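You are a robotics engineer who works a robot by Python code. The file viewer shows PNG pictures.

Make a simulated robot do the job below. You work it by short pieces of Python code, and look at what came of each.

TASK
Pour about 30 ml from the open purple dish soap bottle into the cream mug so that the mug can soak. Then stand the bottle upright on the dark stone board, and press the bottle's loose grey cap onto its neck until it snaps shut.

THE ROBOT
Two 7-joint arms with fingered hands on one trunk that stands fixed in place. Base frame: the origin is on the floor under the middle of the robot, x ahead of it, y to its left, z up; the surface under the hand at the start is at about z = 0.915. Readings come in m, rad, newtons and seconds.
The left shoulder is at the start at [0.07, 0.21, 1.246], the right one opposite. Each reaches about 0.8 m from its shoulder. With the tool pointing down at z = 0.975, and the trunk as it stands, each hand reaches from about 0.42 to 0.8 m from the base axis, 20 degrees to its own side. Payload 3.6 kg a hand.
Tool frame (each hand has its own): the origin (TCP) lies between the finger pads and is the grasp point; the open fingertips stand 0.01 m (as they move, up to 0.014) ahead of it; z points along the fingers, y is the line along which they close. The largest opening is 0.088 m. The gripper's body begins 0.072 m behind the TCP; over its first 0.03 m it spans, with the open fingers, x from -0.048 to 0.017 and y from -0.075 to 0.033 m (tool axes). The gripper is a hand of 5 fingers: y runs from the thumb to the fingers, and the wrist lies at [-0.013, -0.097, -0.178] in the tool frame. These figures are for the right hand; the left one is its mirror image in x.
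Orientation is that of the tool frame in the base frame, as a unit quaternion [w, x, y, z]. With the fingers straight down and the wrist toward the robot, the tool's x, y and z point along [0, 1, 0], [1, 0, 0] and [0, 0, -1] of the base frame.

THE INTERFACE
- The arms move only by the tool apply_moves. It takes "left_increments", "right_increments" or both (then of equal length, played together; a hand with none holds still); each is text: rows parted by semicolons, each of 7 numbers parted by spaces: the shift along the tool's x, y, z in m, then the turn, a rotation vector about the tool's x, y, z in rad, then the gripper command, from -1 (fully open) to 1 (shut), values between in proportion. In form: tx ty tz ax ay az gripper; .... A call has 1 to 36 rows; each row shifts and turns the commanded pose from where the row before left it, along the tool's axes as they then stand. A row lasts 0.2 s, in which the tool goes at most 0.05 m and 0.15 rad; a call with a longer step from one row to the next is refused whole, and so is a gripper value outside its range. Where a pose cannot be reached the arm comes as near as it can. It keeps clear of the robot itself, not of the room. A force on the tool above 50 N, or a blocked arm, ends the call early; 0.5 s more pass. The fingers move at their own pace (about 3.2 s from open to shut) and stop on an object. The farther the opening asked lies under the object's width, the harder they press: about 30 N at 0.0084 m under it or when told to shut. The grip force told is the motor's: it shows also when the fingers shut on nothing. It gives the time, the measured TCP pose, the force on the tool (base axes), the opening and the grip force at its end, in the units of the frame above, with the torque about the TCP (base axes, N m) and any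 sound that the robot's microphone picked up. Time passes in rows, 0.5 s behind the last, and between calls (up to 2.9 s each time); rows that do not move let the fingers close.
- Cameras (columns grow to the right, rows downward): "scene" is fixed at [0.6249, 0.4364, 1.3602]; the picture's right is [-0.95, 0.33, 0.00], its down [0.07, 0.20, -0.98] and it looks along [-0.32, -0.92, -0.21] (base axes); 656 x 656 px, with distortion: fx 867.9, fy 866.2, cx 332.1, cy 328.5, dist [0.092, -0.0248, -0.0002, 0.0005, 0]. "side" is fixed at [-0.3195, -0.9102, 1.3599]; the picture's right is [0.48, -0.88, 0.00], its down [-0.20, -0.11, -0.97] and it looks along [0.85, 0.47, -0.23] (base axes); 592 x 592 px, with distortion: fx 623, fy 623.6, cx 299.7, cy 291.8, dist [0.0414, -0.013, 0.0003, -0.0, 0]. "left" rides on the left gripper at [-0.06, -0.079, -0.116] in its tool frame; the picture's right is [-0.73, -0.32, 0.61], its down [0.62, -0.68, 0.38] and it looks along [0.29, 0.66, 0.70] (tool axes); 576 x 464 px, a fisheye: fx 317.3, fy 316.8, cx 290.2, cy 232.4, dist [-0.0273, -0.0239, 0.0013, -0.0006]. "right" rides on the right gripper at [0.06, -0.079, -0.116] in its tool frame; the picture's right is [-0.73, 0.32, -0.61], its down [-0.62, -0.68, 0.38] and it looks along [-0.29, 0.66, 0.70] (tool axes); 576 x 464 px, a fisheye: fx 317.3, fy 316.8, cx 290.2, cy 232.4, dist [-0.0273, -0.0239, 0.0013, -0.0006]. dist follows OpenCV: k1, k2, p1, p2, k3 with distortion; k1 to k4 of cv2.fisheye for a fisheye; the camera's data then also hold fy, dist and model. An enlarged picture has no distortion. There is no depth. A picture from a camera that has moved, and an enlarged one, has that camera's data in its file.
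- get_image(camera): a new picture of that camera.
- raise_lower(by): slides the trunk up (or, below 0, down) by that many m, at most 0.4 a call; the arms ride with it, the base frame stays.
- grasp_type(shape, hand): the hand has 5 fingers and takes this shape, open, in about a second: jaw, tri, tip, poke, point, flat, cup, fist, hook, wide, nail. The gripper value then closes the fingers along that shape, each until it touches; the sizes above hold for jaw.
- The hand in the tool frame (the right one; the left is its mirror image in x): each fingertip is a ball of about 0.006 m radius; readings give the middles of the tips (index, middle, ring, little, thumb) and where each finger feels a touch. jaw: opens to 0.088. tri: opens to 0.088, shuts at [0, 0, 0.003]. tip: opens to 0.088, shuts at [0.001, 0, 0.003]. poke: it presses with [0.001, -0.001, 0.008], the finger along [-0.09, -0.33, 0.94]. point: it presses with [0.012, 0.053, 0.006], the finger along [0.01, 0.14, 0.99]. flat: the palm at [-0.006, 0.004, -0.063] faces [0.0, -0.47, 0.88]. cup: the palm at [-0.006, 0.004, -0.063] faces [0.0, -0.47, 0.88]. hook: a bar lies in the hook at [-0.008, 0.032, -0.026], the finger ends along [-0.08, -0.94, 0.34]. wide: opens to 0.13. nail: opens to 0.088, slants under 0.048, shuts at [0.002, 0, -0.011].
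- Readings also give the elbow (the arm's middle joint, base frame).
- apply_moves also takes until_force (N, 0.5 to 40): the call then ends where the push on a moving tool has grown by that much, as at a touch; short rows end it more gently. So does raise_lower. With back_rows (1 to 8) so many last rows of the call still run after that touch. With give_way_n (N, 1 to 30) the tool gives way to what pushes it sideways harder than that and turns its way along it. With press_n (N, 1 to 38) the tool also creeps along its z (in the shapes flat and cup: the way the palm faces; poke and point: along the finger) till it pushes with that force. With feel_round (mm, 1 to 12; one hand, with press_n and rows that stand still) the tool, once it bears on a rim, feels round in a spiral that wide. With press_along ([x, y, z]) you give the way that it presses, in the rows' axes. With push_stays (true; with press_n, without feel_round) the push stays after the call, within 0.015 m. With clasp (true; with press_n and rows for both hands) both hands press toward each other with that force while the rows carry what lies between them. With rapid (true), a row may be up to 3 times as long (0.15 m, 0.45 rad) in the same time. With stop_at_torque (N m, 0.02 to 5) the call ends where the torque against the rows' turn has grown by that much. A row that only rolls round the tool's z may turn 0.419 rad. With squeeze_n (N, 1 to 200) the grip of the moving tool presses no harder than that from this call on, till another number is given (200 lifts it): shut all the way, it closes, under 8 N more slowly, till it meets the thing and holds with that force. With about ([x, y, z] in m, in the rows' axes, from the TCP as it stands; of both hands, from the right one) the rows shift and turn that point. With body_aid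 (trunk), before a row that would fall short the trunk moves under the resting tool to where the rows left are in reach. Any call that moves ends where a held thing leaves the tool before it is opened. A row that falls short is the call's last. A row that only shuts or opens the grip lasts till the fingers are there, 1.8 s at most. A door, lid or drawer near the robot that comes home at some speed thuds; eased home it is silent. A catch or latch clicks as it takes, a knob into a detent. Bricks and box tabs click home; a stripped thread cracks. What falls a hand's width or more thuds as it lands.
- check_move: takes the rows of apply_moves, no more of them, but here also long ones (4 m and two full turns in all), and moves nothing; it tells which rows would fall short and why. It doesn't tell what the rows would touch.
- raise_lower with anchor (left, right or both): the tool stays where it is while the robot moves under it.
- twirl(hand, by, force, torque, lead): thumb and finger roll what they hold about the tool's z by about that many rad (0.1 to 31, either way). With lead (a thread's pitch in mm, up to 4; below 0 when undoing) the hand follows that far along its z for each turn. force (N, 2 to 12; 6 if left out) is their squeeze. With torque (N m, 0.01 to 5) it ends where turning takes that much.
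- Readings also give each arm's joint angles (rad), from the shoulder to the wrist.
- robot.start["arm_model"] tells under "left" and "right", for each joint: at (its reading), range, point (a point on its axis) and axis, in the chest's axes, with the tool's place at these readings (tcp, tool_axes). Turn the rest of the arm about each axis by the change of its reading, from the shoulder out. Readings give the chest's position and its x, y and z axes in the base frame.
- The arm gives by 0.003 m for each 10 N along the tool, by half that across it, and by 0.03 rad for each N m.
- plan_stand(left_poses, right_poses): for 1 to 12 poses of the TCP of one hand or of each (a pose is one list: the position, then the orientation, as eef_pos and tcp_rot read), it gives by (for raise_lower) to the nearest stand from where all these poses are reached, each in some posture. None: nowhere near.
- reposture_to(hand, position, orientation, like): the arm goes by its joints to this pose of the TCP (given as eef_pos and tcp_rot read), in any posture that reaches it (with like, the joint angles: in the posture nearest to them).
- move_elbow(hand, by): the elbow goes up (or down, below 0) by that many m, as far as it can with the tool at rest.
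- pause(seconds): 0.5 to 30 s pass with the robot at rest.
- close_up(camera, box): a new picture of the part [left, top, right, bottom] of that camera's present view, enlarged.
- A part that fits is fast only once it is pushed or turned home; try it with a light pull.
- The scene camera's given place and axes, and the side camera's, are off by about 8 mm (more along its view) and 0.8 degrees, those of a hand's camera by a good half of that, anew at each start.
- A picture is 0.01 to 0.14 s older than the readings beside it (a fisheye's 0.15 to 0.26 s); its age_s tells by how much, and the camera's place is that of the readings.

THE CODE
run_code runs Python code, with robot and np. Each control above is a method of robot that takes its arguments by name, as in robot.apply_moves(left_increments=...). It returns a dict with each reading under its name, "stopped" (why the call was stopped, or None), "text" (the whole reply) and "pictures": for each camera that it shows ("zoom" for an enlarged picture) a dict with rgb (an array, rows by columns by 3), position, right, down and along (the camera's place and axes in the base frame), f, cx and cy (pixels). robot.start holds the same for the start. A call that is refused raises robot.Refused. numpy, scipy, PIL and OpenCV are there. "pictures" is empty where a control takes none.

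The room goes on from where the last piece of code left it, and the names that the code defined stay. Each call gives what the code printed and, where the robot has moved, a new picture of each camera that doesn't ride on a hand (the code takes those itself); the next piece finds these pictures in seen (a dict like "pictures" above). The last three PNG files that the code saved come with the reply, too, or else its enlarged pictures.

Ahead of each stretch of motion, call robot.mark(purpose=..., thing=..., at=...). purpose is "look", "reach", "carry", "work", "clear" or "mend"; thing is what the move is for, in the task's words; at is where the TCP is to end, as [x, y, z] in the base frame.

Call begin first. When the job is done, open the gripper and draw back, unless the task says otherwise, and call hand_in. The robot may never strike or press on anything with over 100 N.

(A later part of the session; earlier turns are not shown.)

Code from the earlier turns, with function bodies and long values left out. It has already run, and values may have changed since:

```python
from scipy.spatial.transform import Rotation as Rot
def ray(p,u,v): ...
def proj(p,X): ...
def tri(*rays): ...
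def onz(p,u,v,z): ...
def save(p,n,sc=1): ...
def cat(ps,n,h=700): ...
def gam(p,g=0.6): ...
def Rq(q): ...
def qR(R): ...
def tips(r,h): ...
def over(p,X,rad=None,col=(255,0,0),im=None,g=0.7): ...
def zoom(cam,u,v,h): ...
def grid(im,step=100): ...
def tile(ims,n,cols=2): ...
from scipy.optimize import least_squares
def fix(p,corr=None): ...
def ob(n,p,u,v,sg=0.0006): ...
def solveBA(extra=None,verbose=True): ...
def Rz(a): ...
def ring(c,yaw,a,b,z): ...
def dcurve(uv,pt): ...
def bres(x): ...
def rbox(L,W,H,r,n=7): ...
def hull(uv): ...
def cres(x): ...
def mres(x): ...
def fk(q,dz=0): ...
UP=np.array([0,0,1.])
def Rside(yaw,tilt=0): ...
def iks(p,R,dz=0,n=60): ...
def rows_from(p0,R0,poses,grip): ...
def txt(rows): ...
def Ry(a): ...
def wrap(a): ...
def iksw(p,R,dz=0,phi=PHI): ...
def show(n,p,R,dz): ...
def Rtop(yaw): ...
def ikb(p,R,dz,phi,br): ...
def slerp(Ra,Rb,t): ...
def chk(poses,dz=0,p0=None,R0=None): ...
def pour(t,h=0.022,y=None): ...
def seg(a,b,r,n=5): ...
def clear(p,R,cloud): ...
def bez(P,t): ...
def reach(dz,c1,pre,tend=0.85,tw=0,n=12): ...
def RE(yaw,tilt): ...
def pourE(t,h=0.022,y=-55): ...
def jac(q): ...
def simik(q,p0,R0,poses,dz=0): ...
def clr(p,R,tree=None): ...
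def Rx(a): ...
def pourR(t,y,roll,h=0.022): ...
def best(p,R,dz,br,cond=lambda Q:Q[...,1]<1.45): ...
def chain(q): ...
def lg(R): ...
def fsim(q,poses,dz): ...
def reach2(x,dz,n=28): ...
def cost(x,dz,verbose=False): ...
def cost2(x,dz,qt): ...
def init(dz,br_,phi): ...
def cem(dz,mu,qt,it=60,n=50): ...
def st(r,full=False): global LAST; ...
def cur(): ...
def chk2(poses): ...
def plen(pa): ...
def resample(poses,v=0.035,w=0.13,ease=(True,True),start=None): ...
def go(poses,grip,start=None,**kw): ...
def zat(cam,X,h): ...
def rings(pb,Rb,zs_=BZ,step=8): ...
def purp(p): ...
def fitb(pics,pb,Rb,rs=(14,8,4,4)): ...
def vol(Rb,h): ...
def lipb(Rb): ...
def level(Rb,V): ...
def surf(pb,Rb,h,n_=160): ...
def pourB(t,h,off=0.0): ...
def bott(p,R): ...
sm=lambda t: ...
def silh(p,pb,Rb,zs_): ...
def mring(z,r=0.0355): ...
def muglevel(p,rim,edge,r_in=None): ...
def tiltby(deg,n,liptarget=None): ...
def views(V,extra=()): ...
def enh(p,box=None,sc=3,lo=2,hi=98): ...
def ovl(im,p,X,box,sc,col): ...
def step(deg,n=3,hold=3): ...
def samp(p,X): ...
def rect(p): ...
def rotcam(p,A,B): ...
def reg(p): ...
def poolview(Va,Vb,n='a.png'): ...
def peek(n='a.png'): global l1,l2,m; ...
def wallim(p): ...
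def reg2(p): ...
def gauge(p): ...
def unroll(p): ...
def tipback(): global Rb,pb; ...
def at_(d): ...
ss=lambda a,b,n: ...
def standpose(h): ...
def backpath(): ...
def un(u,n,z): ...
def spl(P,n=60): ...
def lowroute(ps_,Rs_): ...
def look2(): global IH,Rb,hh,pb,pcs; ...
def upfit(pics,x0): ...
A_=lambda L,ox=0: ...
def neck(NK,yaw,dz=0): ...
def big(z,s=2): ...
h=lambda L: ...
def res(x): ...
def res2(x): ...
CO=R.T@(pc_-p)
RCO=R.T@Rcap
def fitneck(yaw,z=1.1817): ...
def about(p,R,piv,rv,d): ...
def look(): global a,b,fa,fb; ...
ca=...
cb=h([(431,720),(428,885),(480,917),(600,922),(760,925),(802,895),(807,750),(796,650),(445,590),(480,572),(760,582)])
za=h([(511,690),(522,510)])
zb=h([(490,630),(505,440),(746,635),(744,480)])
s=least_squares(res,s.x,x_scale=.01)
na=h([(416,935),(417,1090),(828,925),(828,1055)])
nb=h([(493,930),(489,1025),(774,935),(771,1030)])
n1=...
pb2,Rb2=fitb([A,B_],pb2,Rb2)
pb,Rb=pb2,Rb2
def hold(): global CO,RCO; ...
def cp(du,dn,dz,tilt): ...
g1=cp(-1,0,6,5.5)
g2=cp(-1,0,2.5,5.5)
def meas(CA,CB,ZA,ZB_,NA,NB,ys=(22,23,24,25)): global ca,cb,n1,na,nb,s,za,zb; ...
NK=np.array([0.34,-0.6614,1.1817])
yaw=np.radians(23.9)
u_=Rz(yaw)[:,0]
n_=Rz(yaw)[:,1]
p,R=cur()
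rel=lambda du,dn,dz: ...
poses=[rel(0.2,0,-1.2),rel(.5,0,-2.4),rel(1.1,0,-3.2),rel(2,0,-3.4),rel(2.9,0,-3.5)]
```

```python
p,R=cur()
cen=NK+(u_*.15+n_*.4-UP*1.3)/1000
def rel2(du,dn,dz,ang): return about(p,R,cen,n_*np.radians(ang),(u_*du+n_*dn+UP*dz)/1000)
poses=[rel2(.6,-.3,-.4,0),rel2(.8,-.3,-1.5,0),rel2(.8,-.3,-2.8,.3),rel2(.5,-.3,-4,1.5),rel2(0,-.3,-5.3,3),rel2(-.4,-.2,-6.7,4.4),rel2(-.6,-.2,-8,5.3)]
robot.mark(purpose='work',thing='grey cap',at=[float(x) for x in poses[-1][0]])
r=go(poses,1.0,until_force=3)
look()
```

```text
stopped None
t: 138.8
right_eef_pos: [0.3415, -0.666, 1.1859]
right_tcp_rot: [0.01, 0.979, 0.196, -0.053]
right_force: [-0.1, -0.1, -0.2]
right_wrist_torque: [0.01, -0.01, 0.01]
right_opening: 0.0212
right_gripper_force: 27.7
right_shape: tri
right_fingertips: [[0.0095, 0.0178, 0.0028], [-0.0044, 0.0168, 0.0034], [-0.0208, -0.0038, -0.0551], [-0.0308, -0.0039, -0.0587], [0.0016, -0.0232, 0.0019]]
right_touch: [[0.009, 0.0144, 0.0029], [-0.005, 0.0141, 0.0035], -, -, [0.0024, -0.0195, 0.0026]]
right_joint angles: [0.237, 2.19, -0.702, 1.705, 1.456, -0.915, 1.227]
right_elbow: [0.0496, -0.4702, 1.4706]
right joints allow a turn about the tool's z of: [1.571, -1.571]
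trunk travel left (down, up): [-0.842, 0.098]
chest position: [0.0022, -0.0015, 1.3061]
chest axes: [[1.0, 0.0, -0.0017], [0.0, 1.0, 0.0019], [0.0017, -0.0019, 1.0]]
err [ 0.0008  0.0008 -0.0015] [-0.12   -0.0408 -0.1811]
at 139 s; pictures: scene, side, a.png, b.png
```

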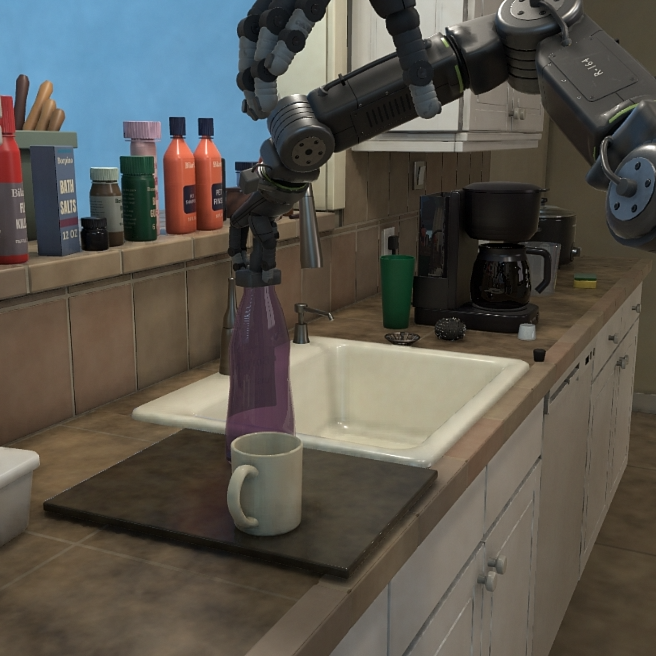

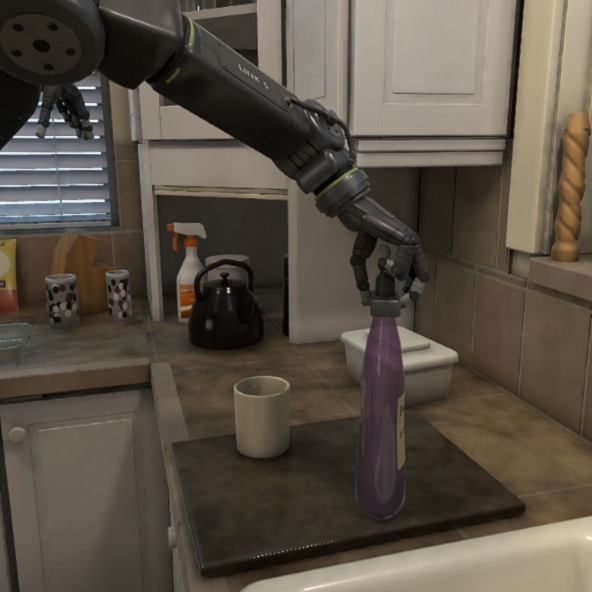

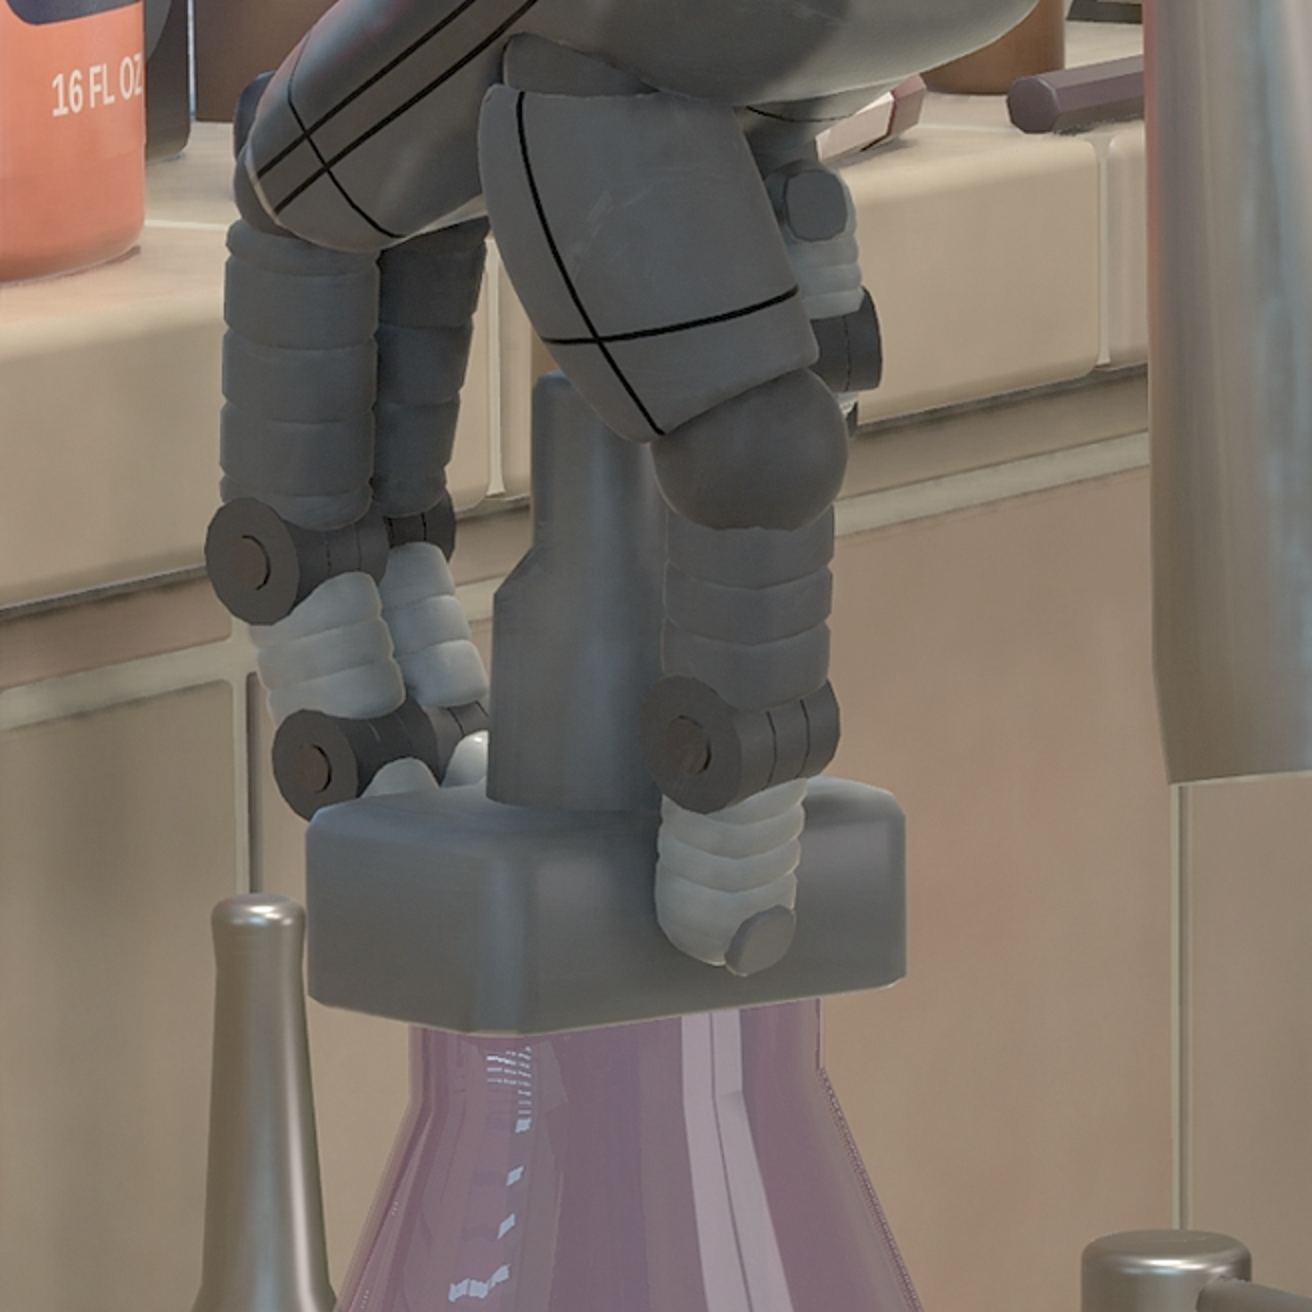

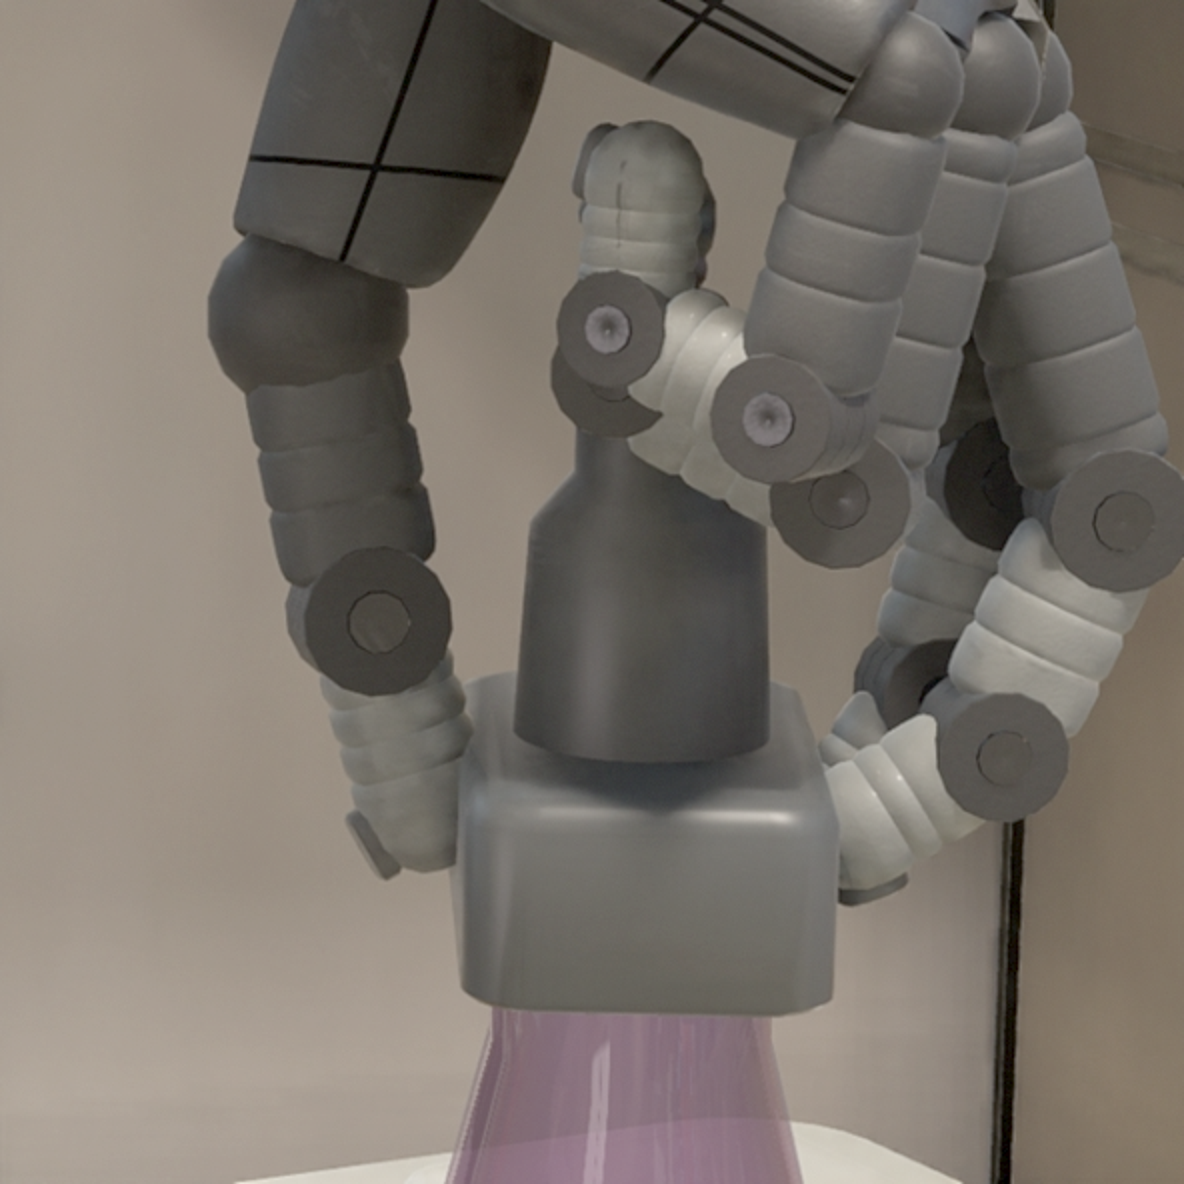

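```python
p,R=cur()
poses=[rel(-.5*min(1,z/3),0,-z) for z in np.arange(1.5,13.6,1.5)]
robot.mark(purpose='work',thing='grey cap',at=[float(x) for x in rel(-.5,0,-9)[0]])
r=go(poses,1.0,until_force=5)
print([l for l in r['text'].split('\n') if not l.startswith(('left','right_'))])
look()
```

```text
stopped stopped in row 7 (right hand): the force on the tool changed by as much as was asked; the commanded pose now lies on the row's line, as far along as the tool got
t: 140.7
right_eef_pos: [0.3416, -0.6653, 1.1813]
right_tcp_rot: [0.01, 0.979, 0.196, -0.053]
right_force: [0.2, 0.7, 2.6]
right_wrist_torque: [-0.02, 0.04, -0.03]
right_opening: 0.0211
right_gripper_force: 27.7
right_shape: tri
right_fingertips: [[0.0095, 0.0178, 0.0028], [-0.0044, 0.0168, 0.0034], [-0.0208, -0.0038, -0.0551], [-0.0308, -0.0039, -0.0587], [0.0016, -0.0232, 0.0019]]
right_touch: [[0.0084, 0.0131, 0.0029], [-0.0051, 0.0138, 0.0025], -, -, [0.0021, -0.0201, 0.002]]
right_joint angles: [0.236, 2.182, -0.71, 1.709, 1.442, -0.906, 1.239]
right_elbow: [0.0537, -0.4714, 1.4693]
right joints allow a turn about the tool's z of: [1.571, -1.571]
trunk travel left (down, up): [-0.843, 0.097]
chest position: [0.0021, -0.0014, 1.3061]
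chest axes: [[1.0, 0.0, -0.0017], [0.0, 1.0, 0.0017], [0.0017, -0.0017, 1.0]]
stopped in row 7 (right hand): the force on the tool changed by as much as was asked; the commanded pose now lies on the row's line, as far along as the tool got
err [0.0006 0.0009 0.0089] [0. 0. 0.]
['t: 140.7', "right joints allow a turn about the tool's z of: [1.571, -1.571]", 'trunk travel left (down, up): [-0.843, 0.097]', 'chest position: [0.0021, -0.0014, 1.3061]', 'chest axes: [[1.0, 0.0, -0.0017], [0.0, 1.0, 0.0017], [0.0017, -0.0017, 1.0]]', "stopped in row 7 (right hand): the force on the tool changed by as much as was asked; the commanded pose now lies on the row's line, as far along as the tool got"]
at 141 s; pictures: scene, side, a.png, b.png
```

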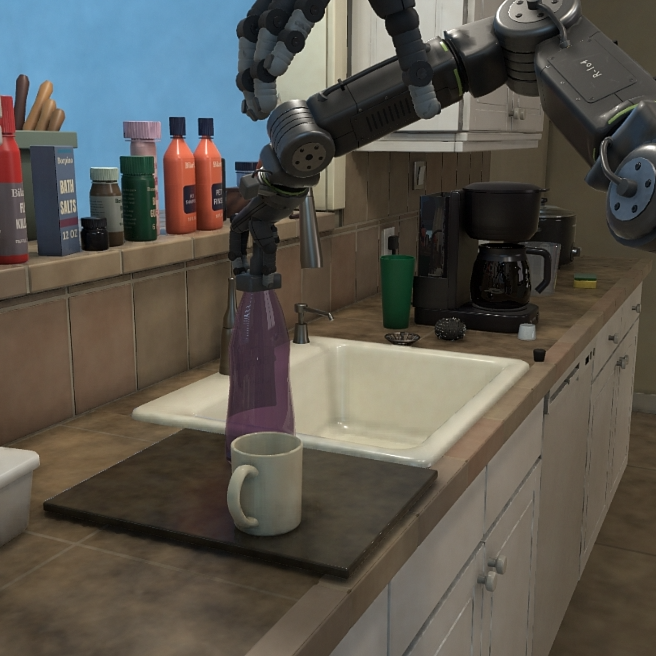

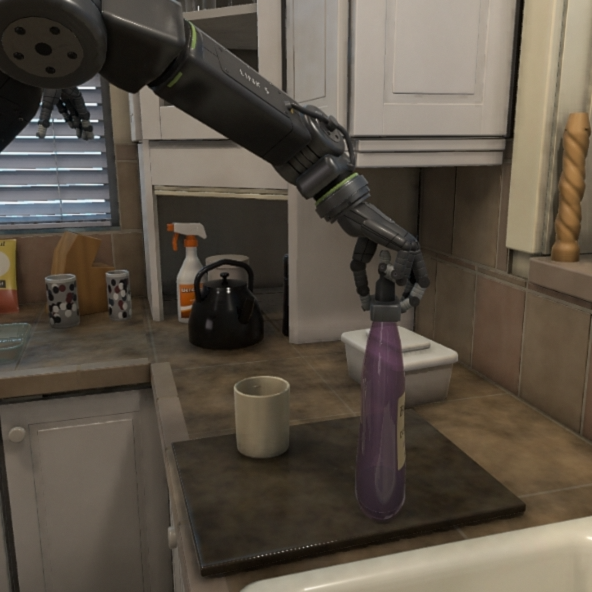

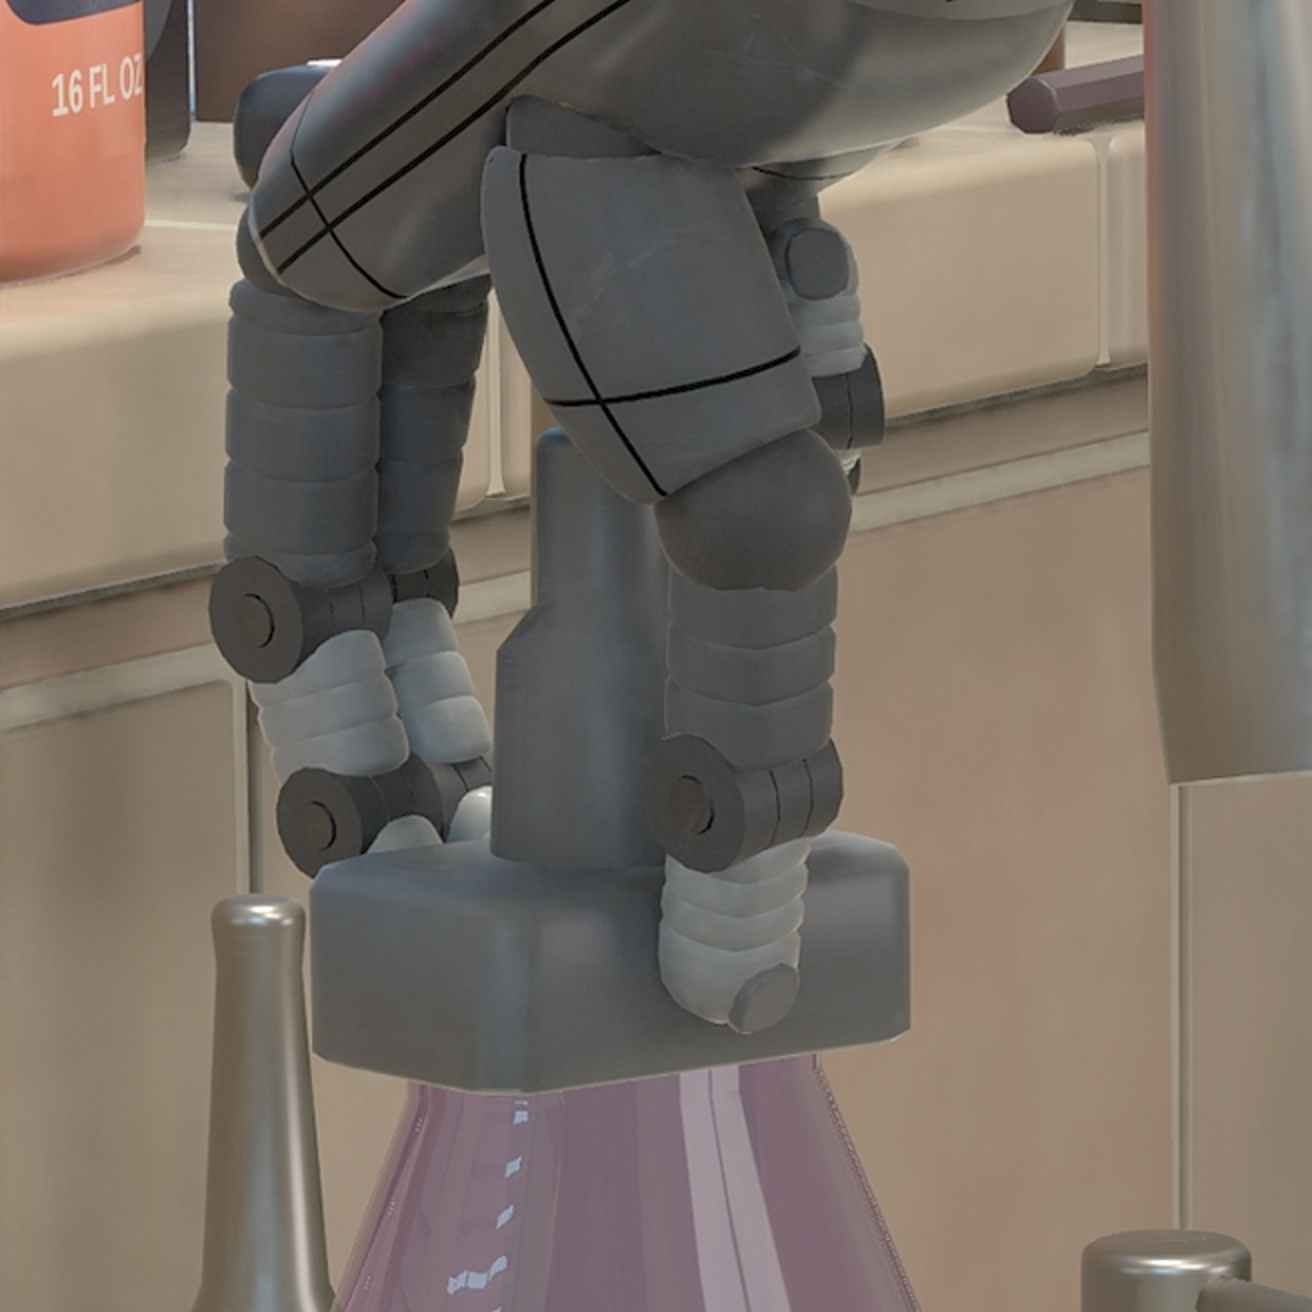

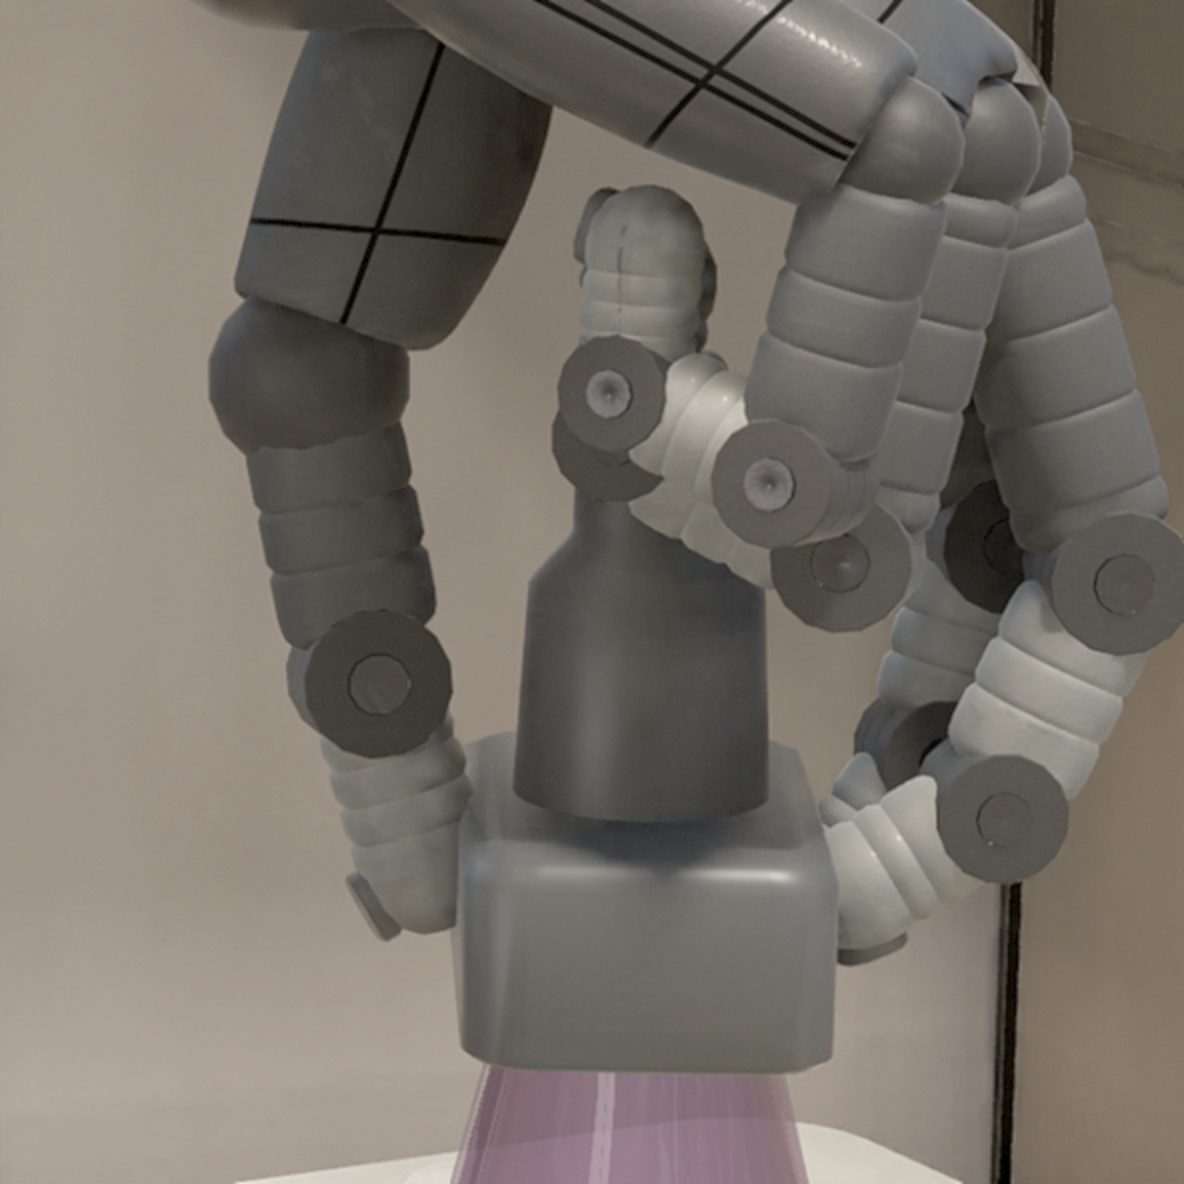

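```python
p,R=cur()
dn_=[float(x) for x in R.T@(-UP)]
robot.mark(purpose='work',thing='grey cap',at=[float(x) for x in p-UP*.003])
r=robot.apply_moves(right_increments=';'.join(['0 0 0 0 0 0 1']*7),press_n=16,press_along=dn_,push_stays=True);st(r)
print([l for l in r['text'].split('\n') if not l.startswith(('left','right_'))])
look()
```

```text
stopped None
t: 142.8
right_eef_pos: [0.3425, -0.6647, 1.1785]
right_tcp_rot: [0.011, 0.979, 0.198, -0.051]
right_force: [1.4, 0.1, 15.7]
right_mean force: [0.18, -0.54, 12.2]
right_still pressing with: 16
right_wrist_torque: [0.04, 0.03, 0.08]
right_opening: 0.0221
right_gripper_force: 28.2
right_shape: tri
right_fingertips: [[0.0078, 0.0179, 0.0029], [-0.011, 0.0166, 0.0019], [-0.0208, -0.0038, -0.0551], [-0.0308, -0.0039, -0.0587], [-0.0006, -0.0229, 0.0022]]
right_touch: [[0.0082, 0.0138, 0.0027], [-0.011, 0.0146, 0.0016], -, -, [-0.0009, -0.0202, 0.0016]]
right_joint angles: [0.23, 2.171, -0.712, 1.705, 1.428, -0.899, 1.248]
right_elbow: [0.0556, -0.4741, 1.4655]
right joints allow a turn about the tool's z of: [1.571, -1.571]
trunk travel left (down, up): [-0.843, 0.097]
chest position: [0.0008, 0.0007, 1.3067]
chest axes: [[1.0, 0.0003, -0.0011], [-0.0003, 1.0, -0.0005], [0.0011, 0.0005, 1.0]]
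heard: snap
['t: 142.8', "right joints allow a turn about the tool's z of: [1.571, -1.571]", 'trunk travel left (down, up): [-0.843, 0.097]', 'chest position: [0.0008, 0.0007, 1.3067]', 'chest axes: [[1.0, 0.0003, -0.0011], [-0.0003, 1.0, -0.0005], [0.0011, 0.0005, 1.0]]', 'heard: snap']
at 143 s; pictures: scene, side, a.png, b.png
```

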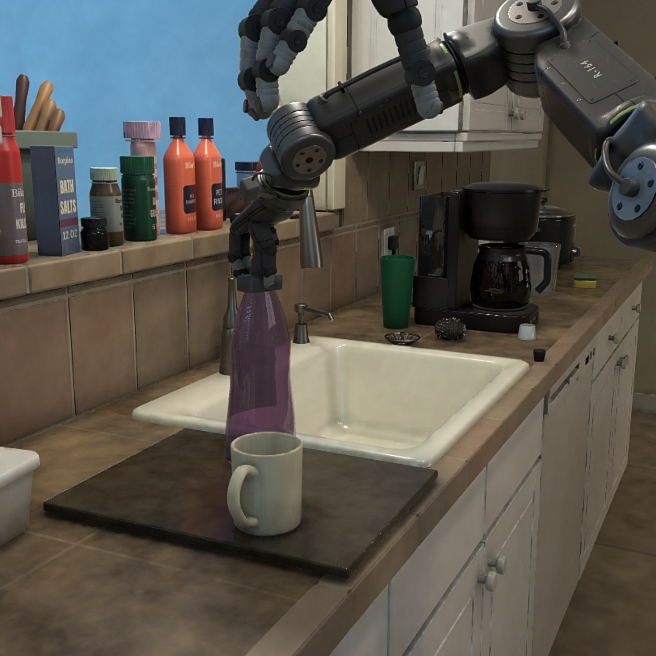

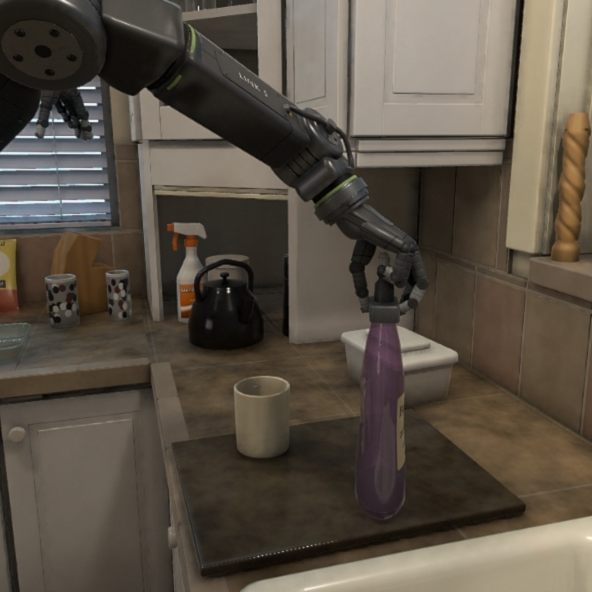

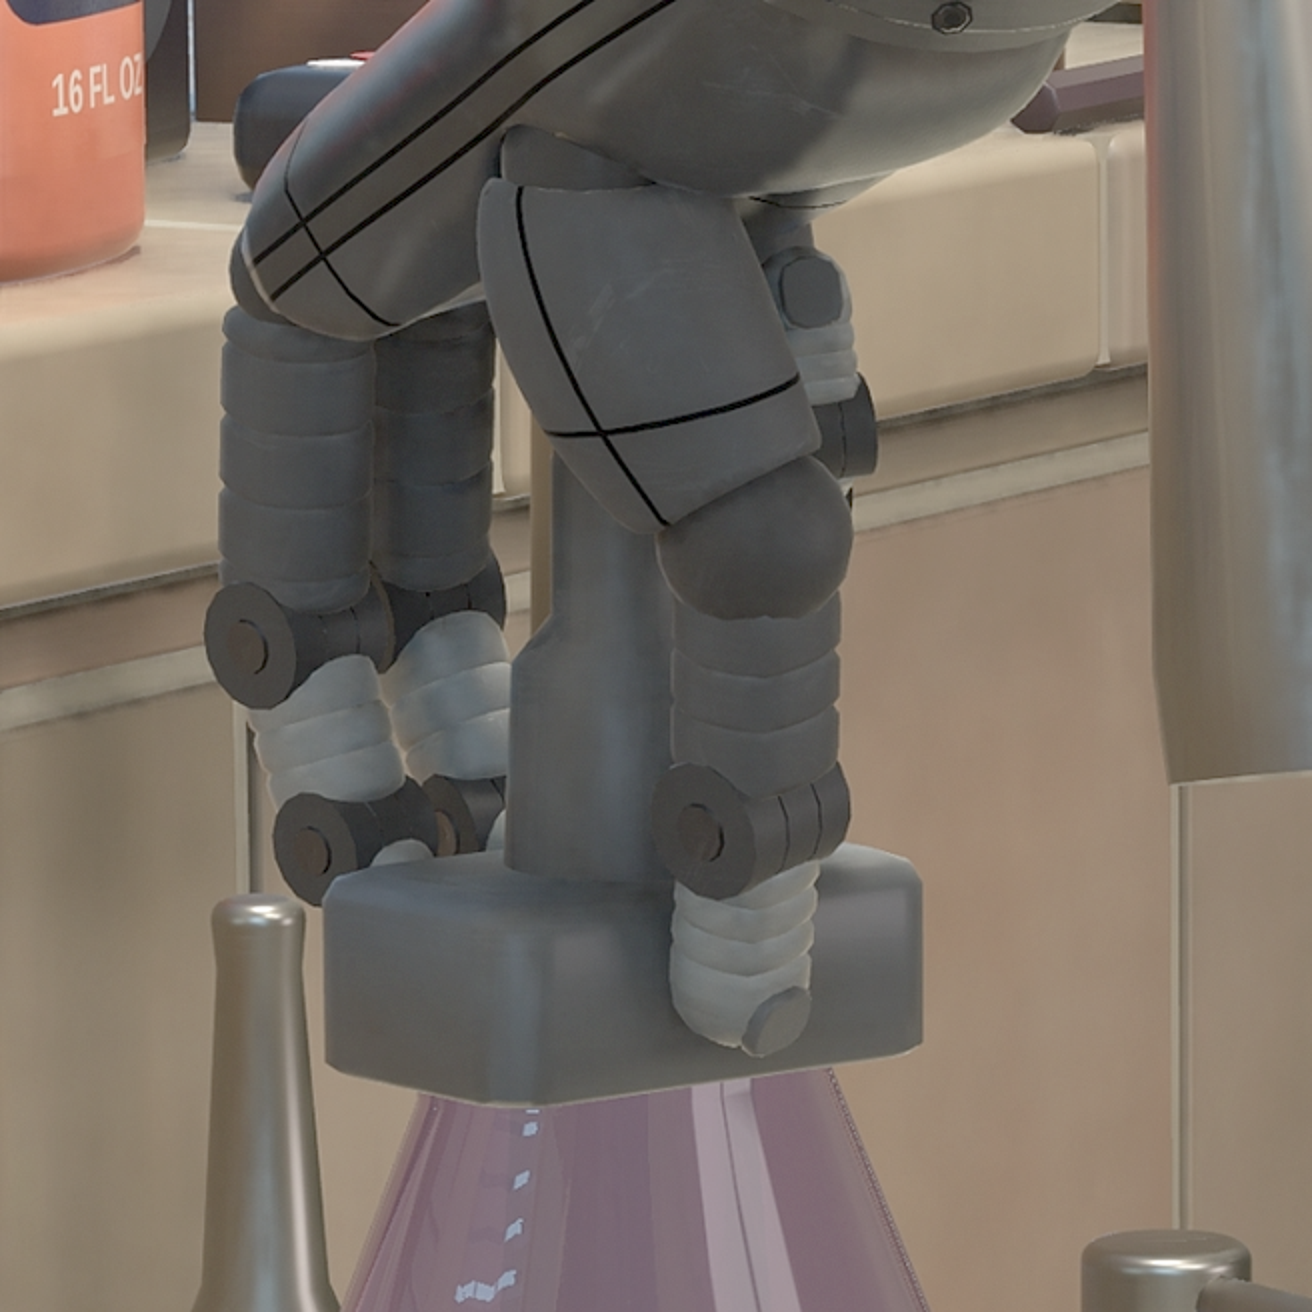

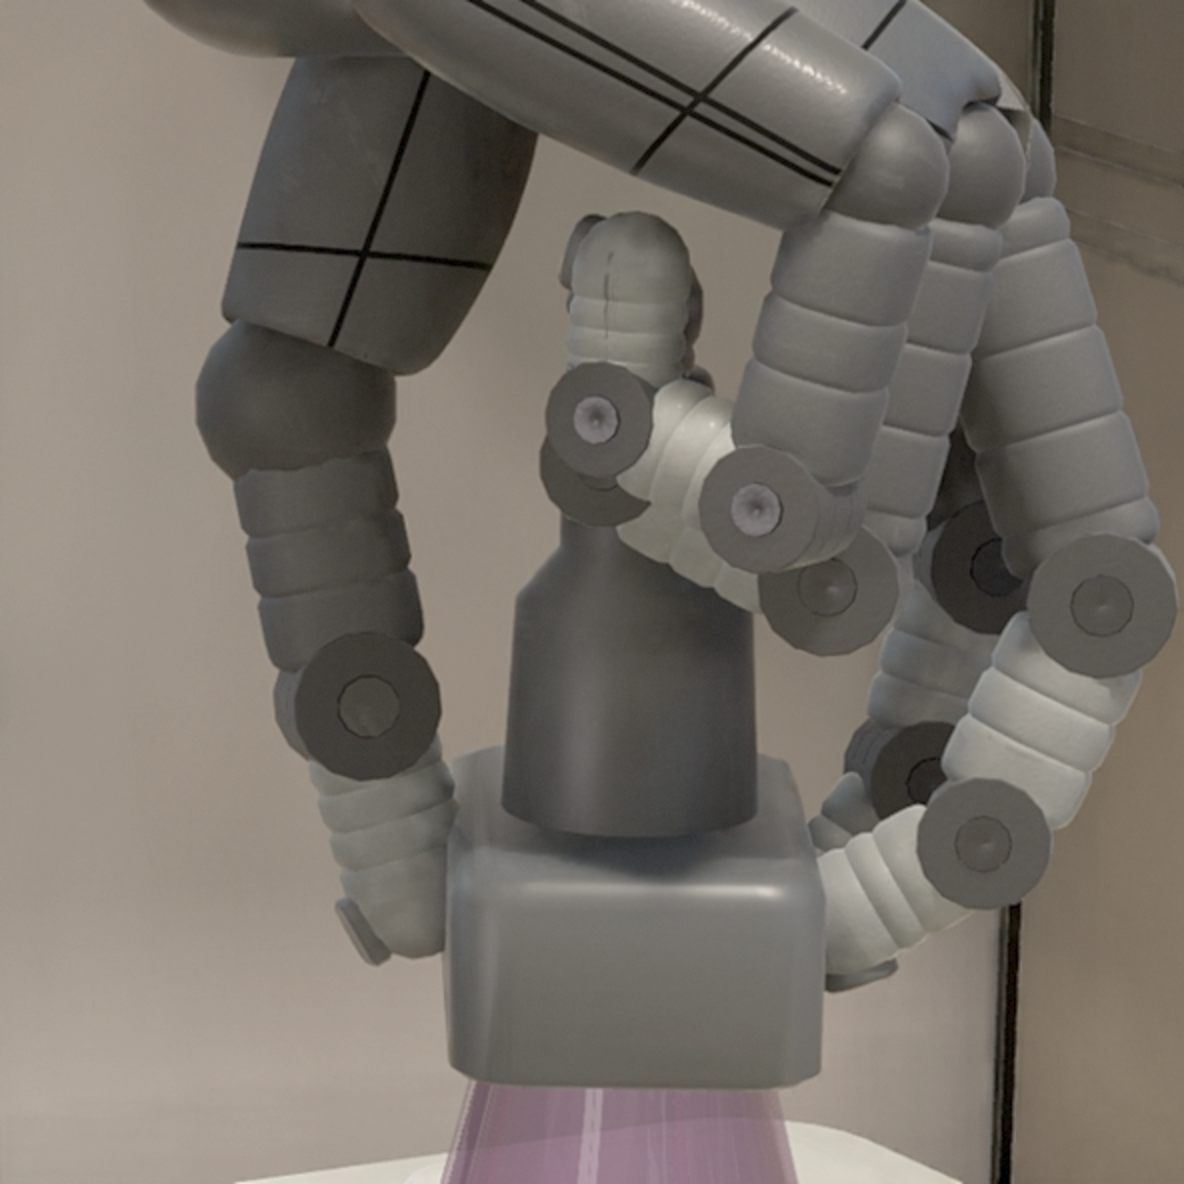

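```python
p,R=cur();PS=p.copy()
b0=zat('side',pb+UP*.02,45)
poses=[rel(0,0,z) for z in (1.5,3.5,5.5,7)]
robot.mark(purpose='work',thing='grey cap',at=[float(x) for x in poses[-1][0]])
r=go(poses,1.0)
look()
b1=zat('side',pb+UP*.02,45)
tile([gam(b0,.5),gam(b1,.5)],'c.png',2)
```

```text
stopped None
t: 144.2
right_eef_pos: [0.3411, -0.6662, 1.1787]
right_tcp_rot: [0.01, 0.979, 0.198, -0.051]
right_force: [0.3, -0.1, 2.7]
right_wrist_torque: [0.01, 0.01, 0.06]
right_opening: 0.0219
right_gripper_force: 27.9
right_shape: tri
right_fingertips: [[0.0078, 0.0179, 0.0029], [-0.0102, 0.0171, 0.0034], [-0.0208, -0.0038, -0.0551], [-0.0308, -0.0039, -0.0587], [0.0011, -0.0233, 0.0021]]
right_touch: [[0.0064, 0.0142, 0.0017], [-0.0098, 0.0142, 0.0029], -, -, [0.0004, -0.0199, 0.0024]]
right_joint angles: [0.241, 2.176, -0.717, 1.71, 1.431, -0.901, 1.243]
right_elbow: [0.0503, -0.4715, 1.4659]
right joints allow a turn about the tool's z of: [1.571, -1.571]
trunk travel left (down, up): [-0.842, 0.098]
chest position: [0.0025, -0.0018, 1.3061]
chest axes: [[1.0, 0.0, -0.0014], [0.0, 1.0, 0.0015], [0.0014, -0.0015, 1.0]]
err [-0.0014 -0.0015 -0.0068] [ 0.1121  0.0227 -0.0058]
at 144 s; pictures: scene, side, a.png, b.png, c.png
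```

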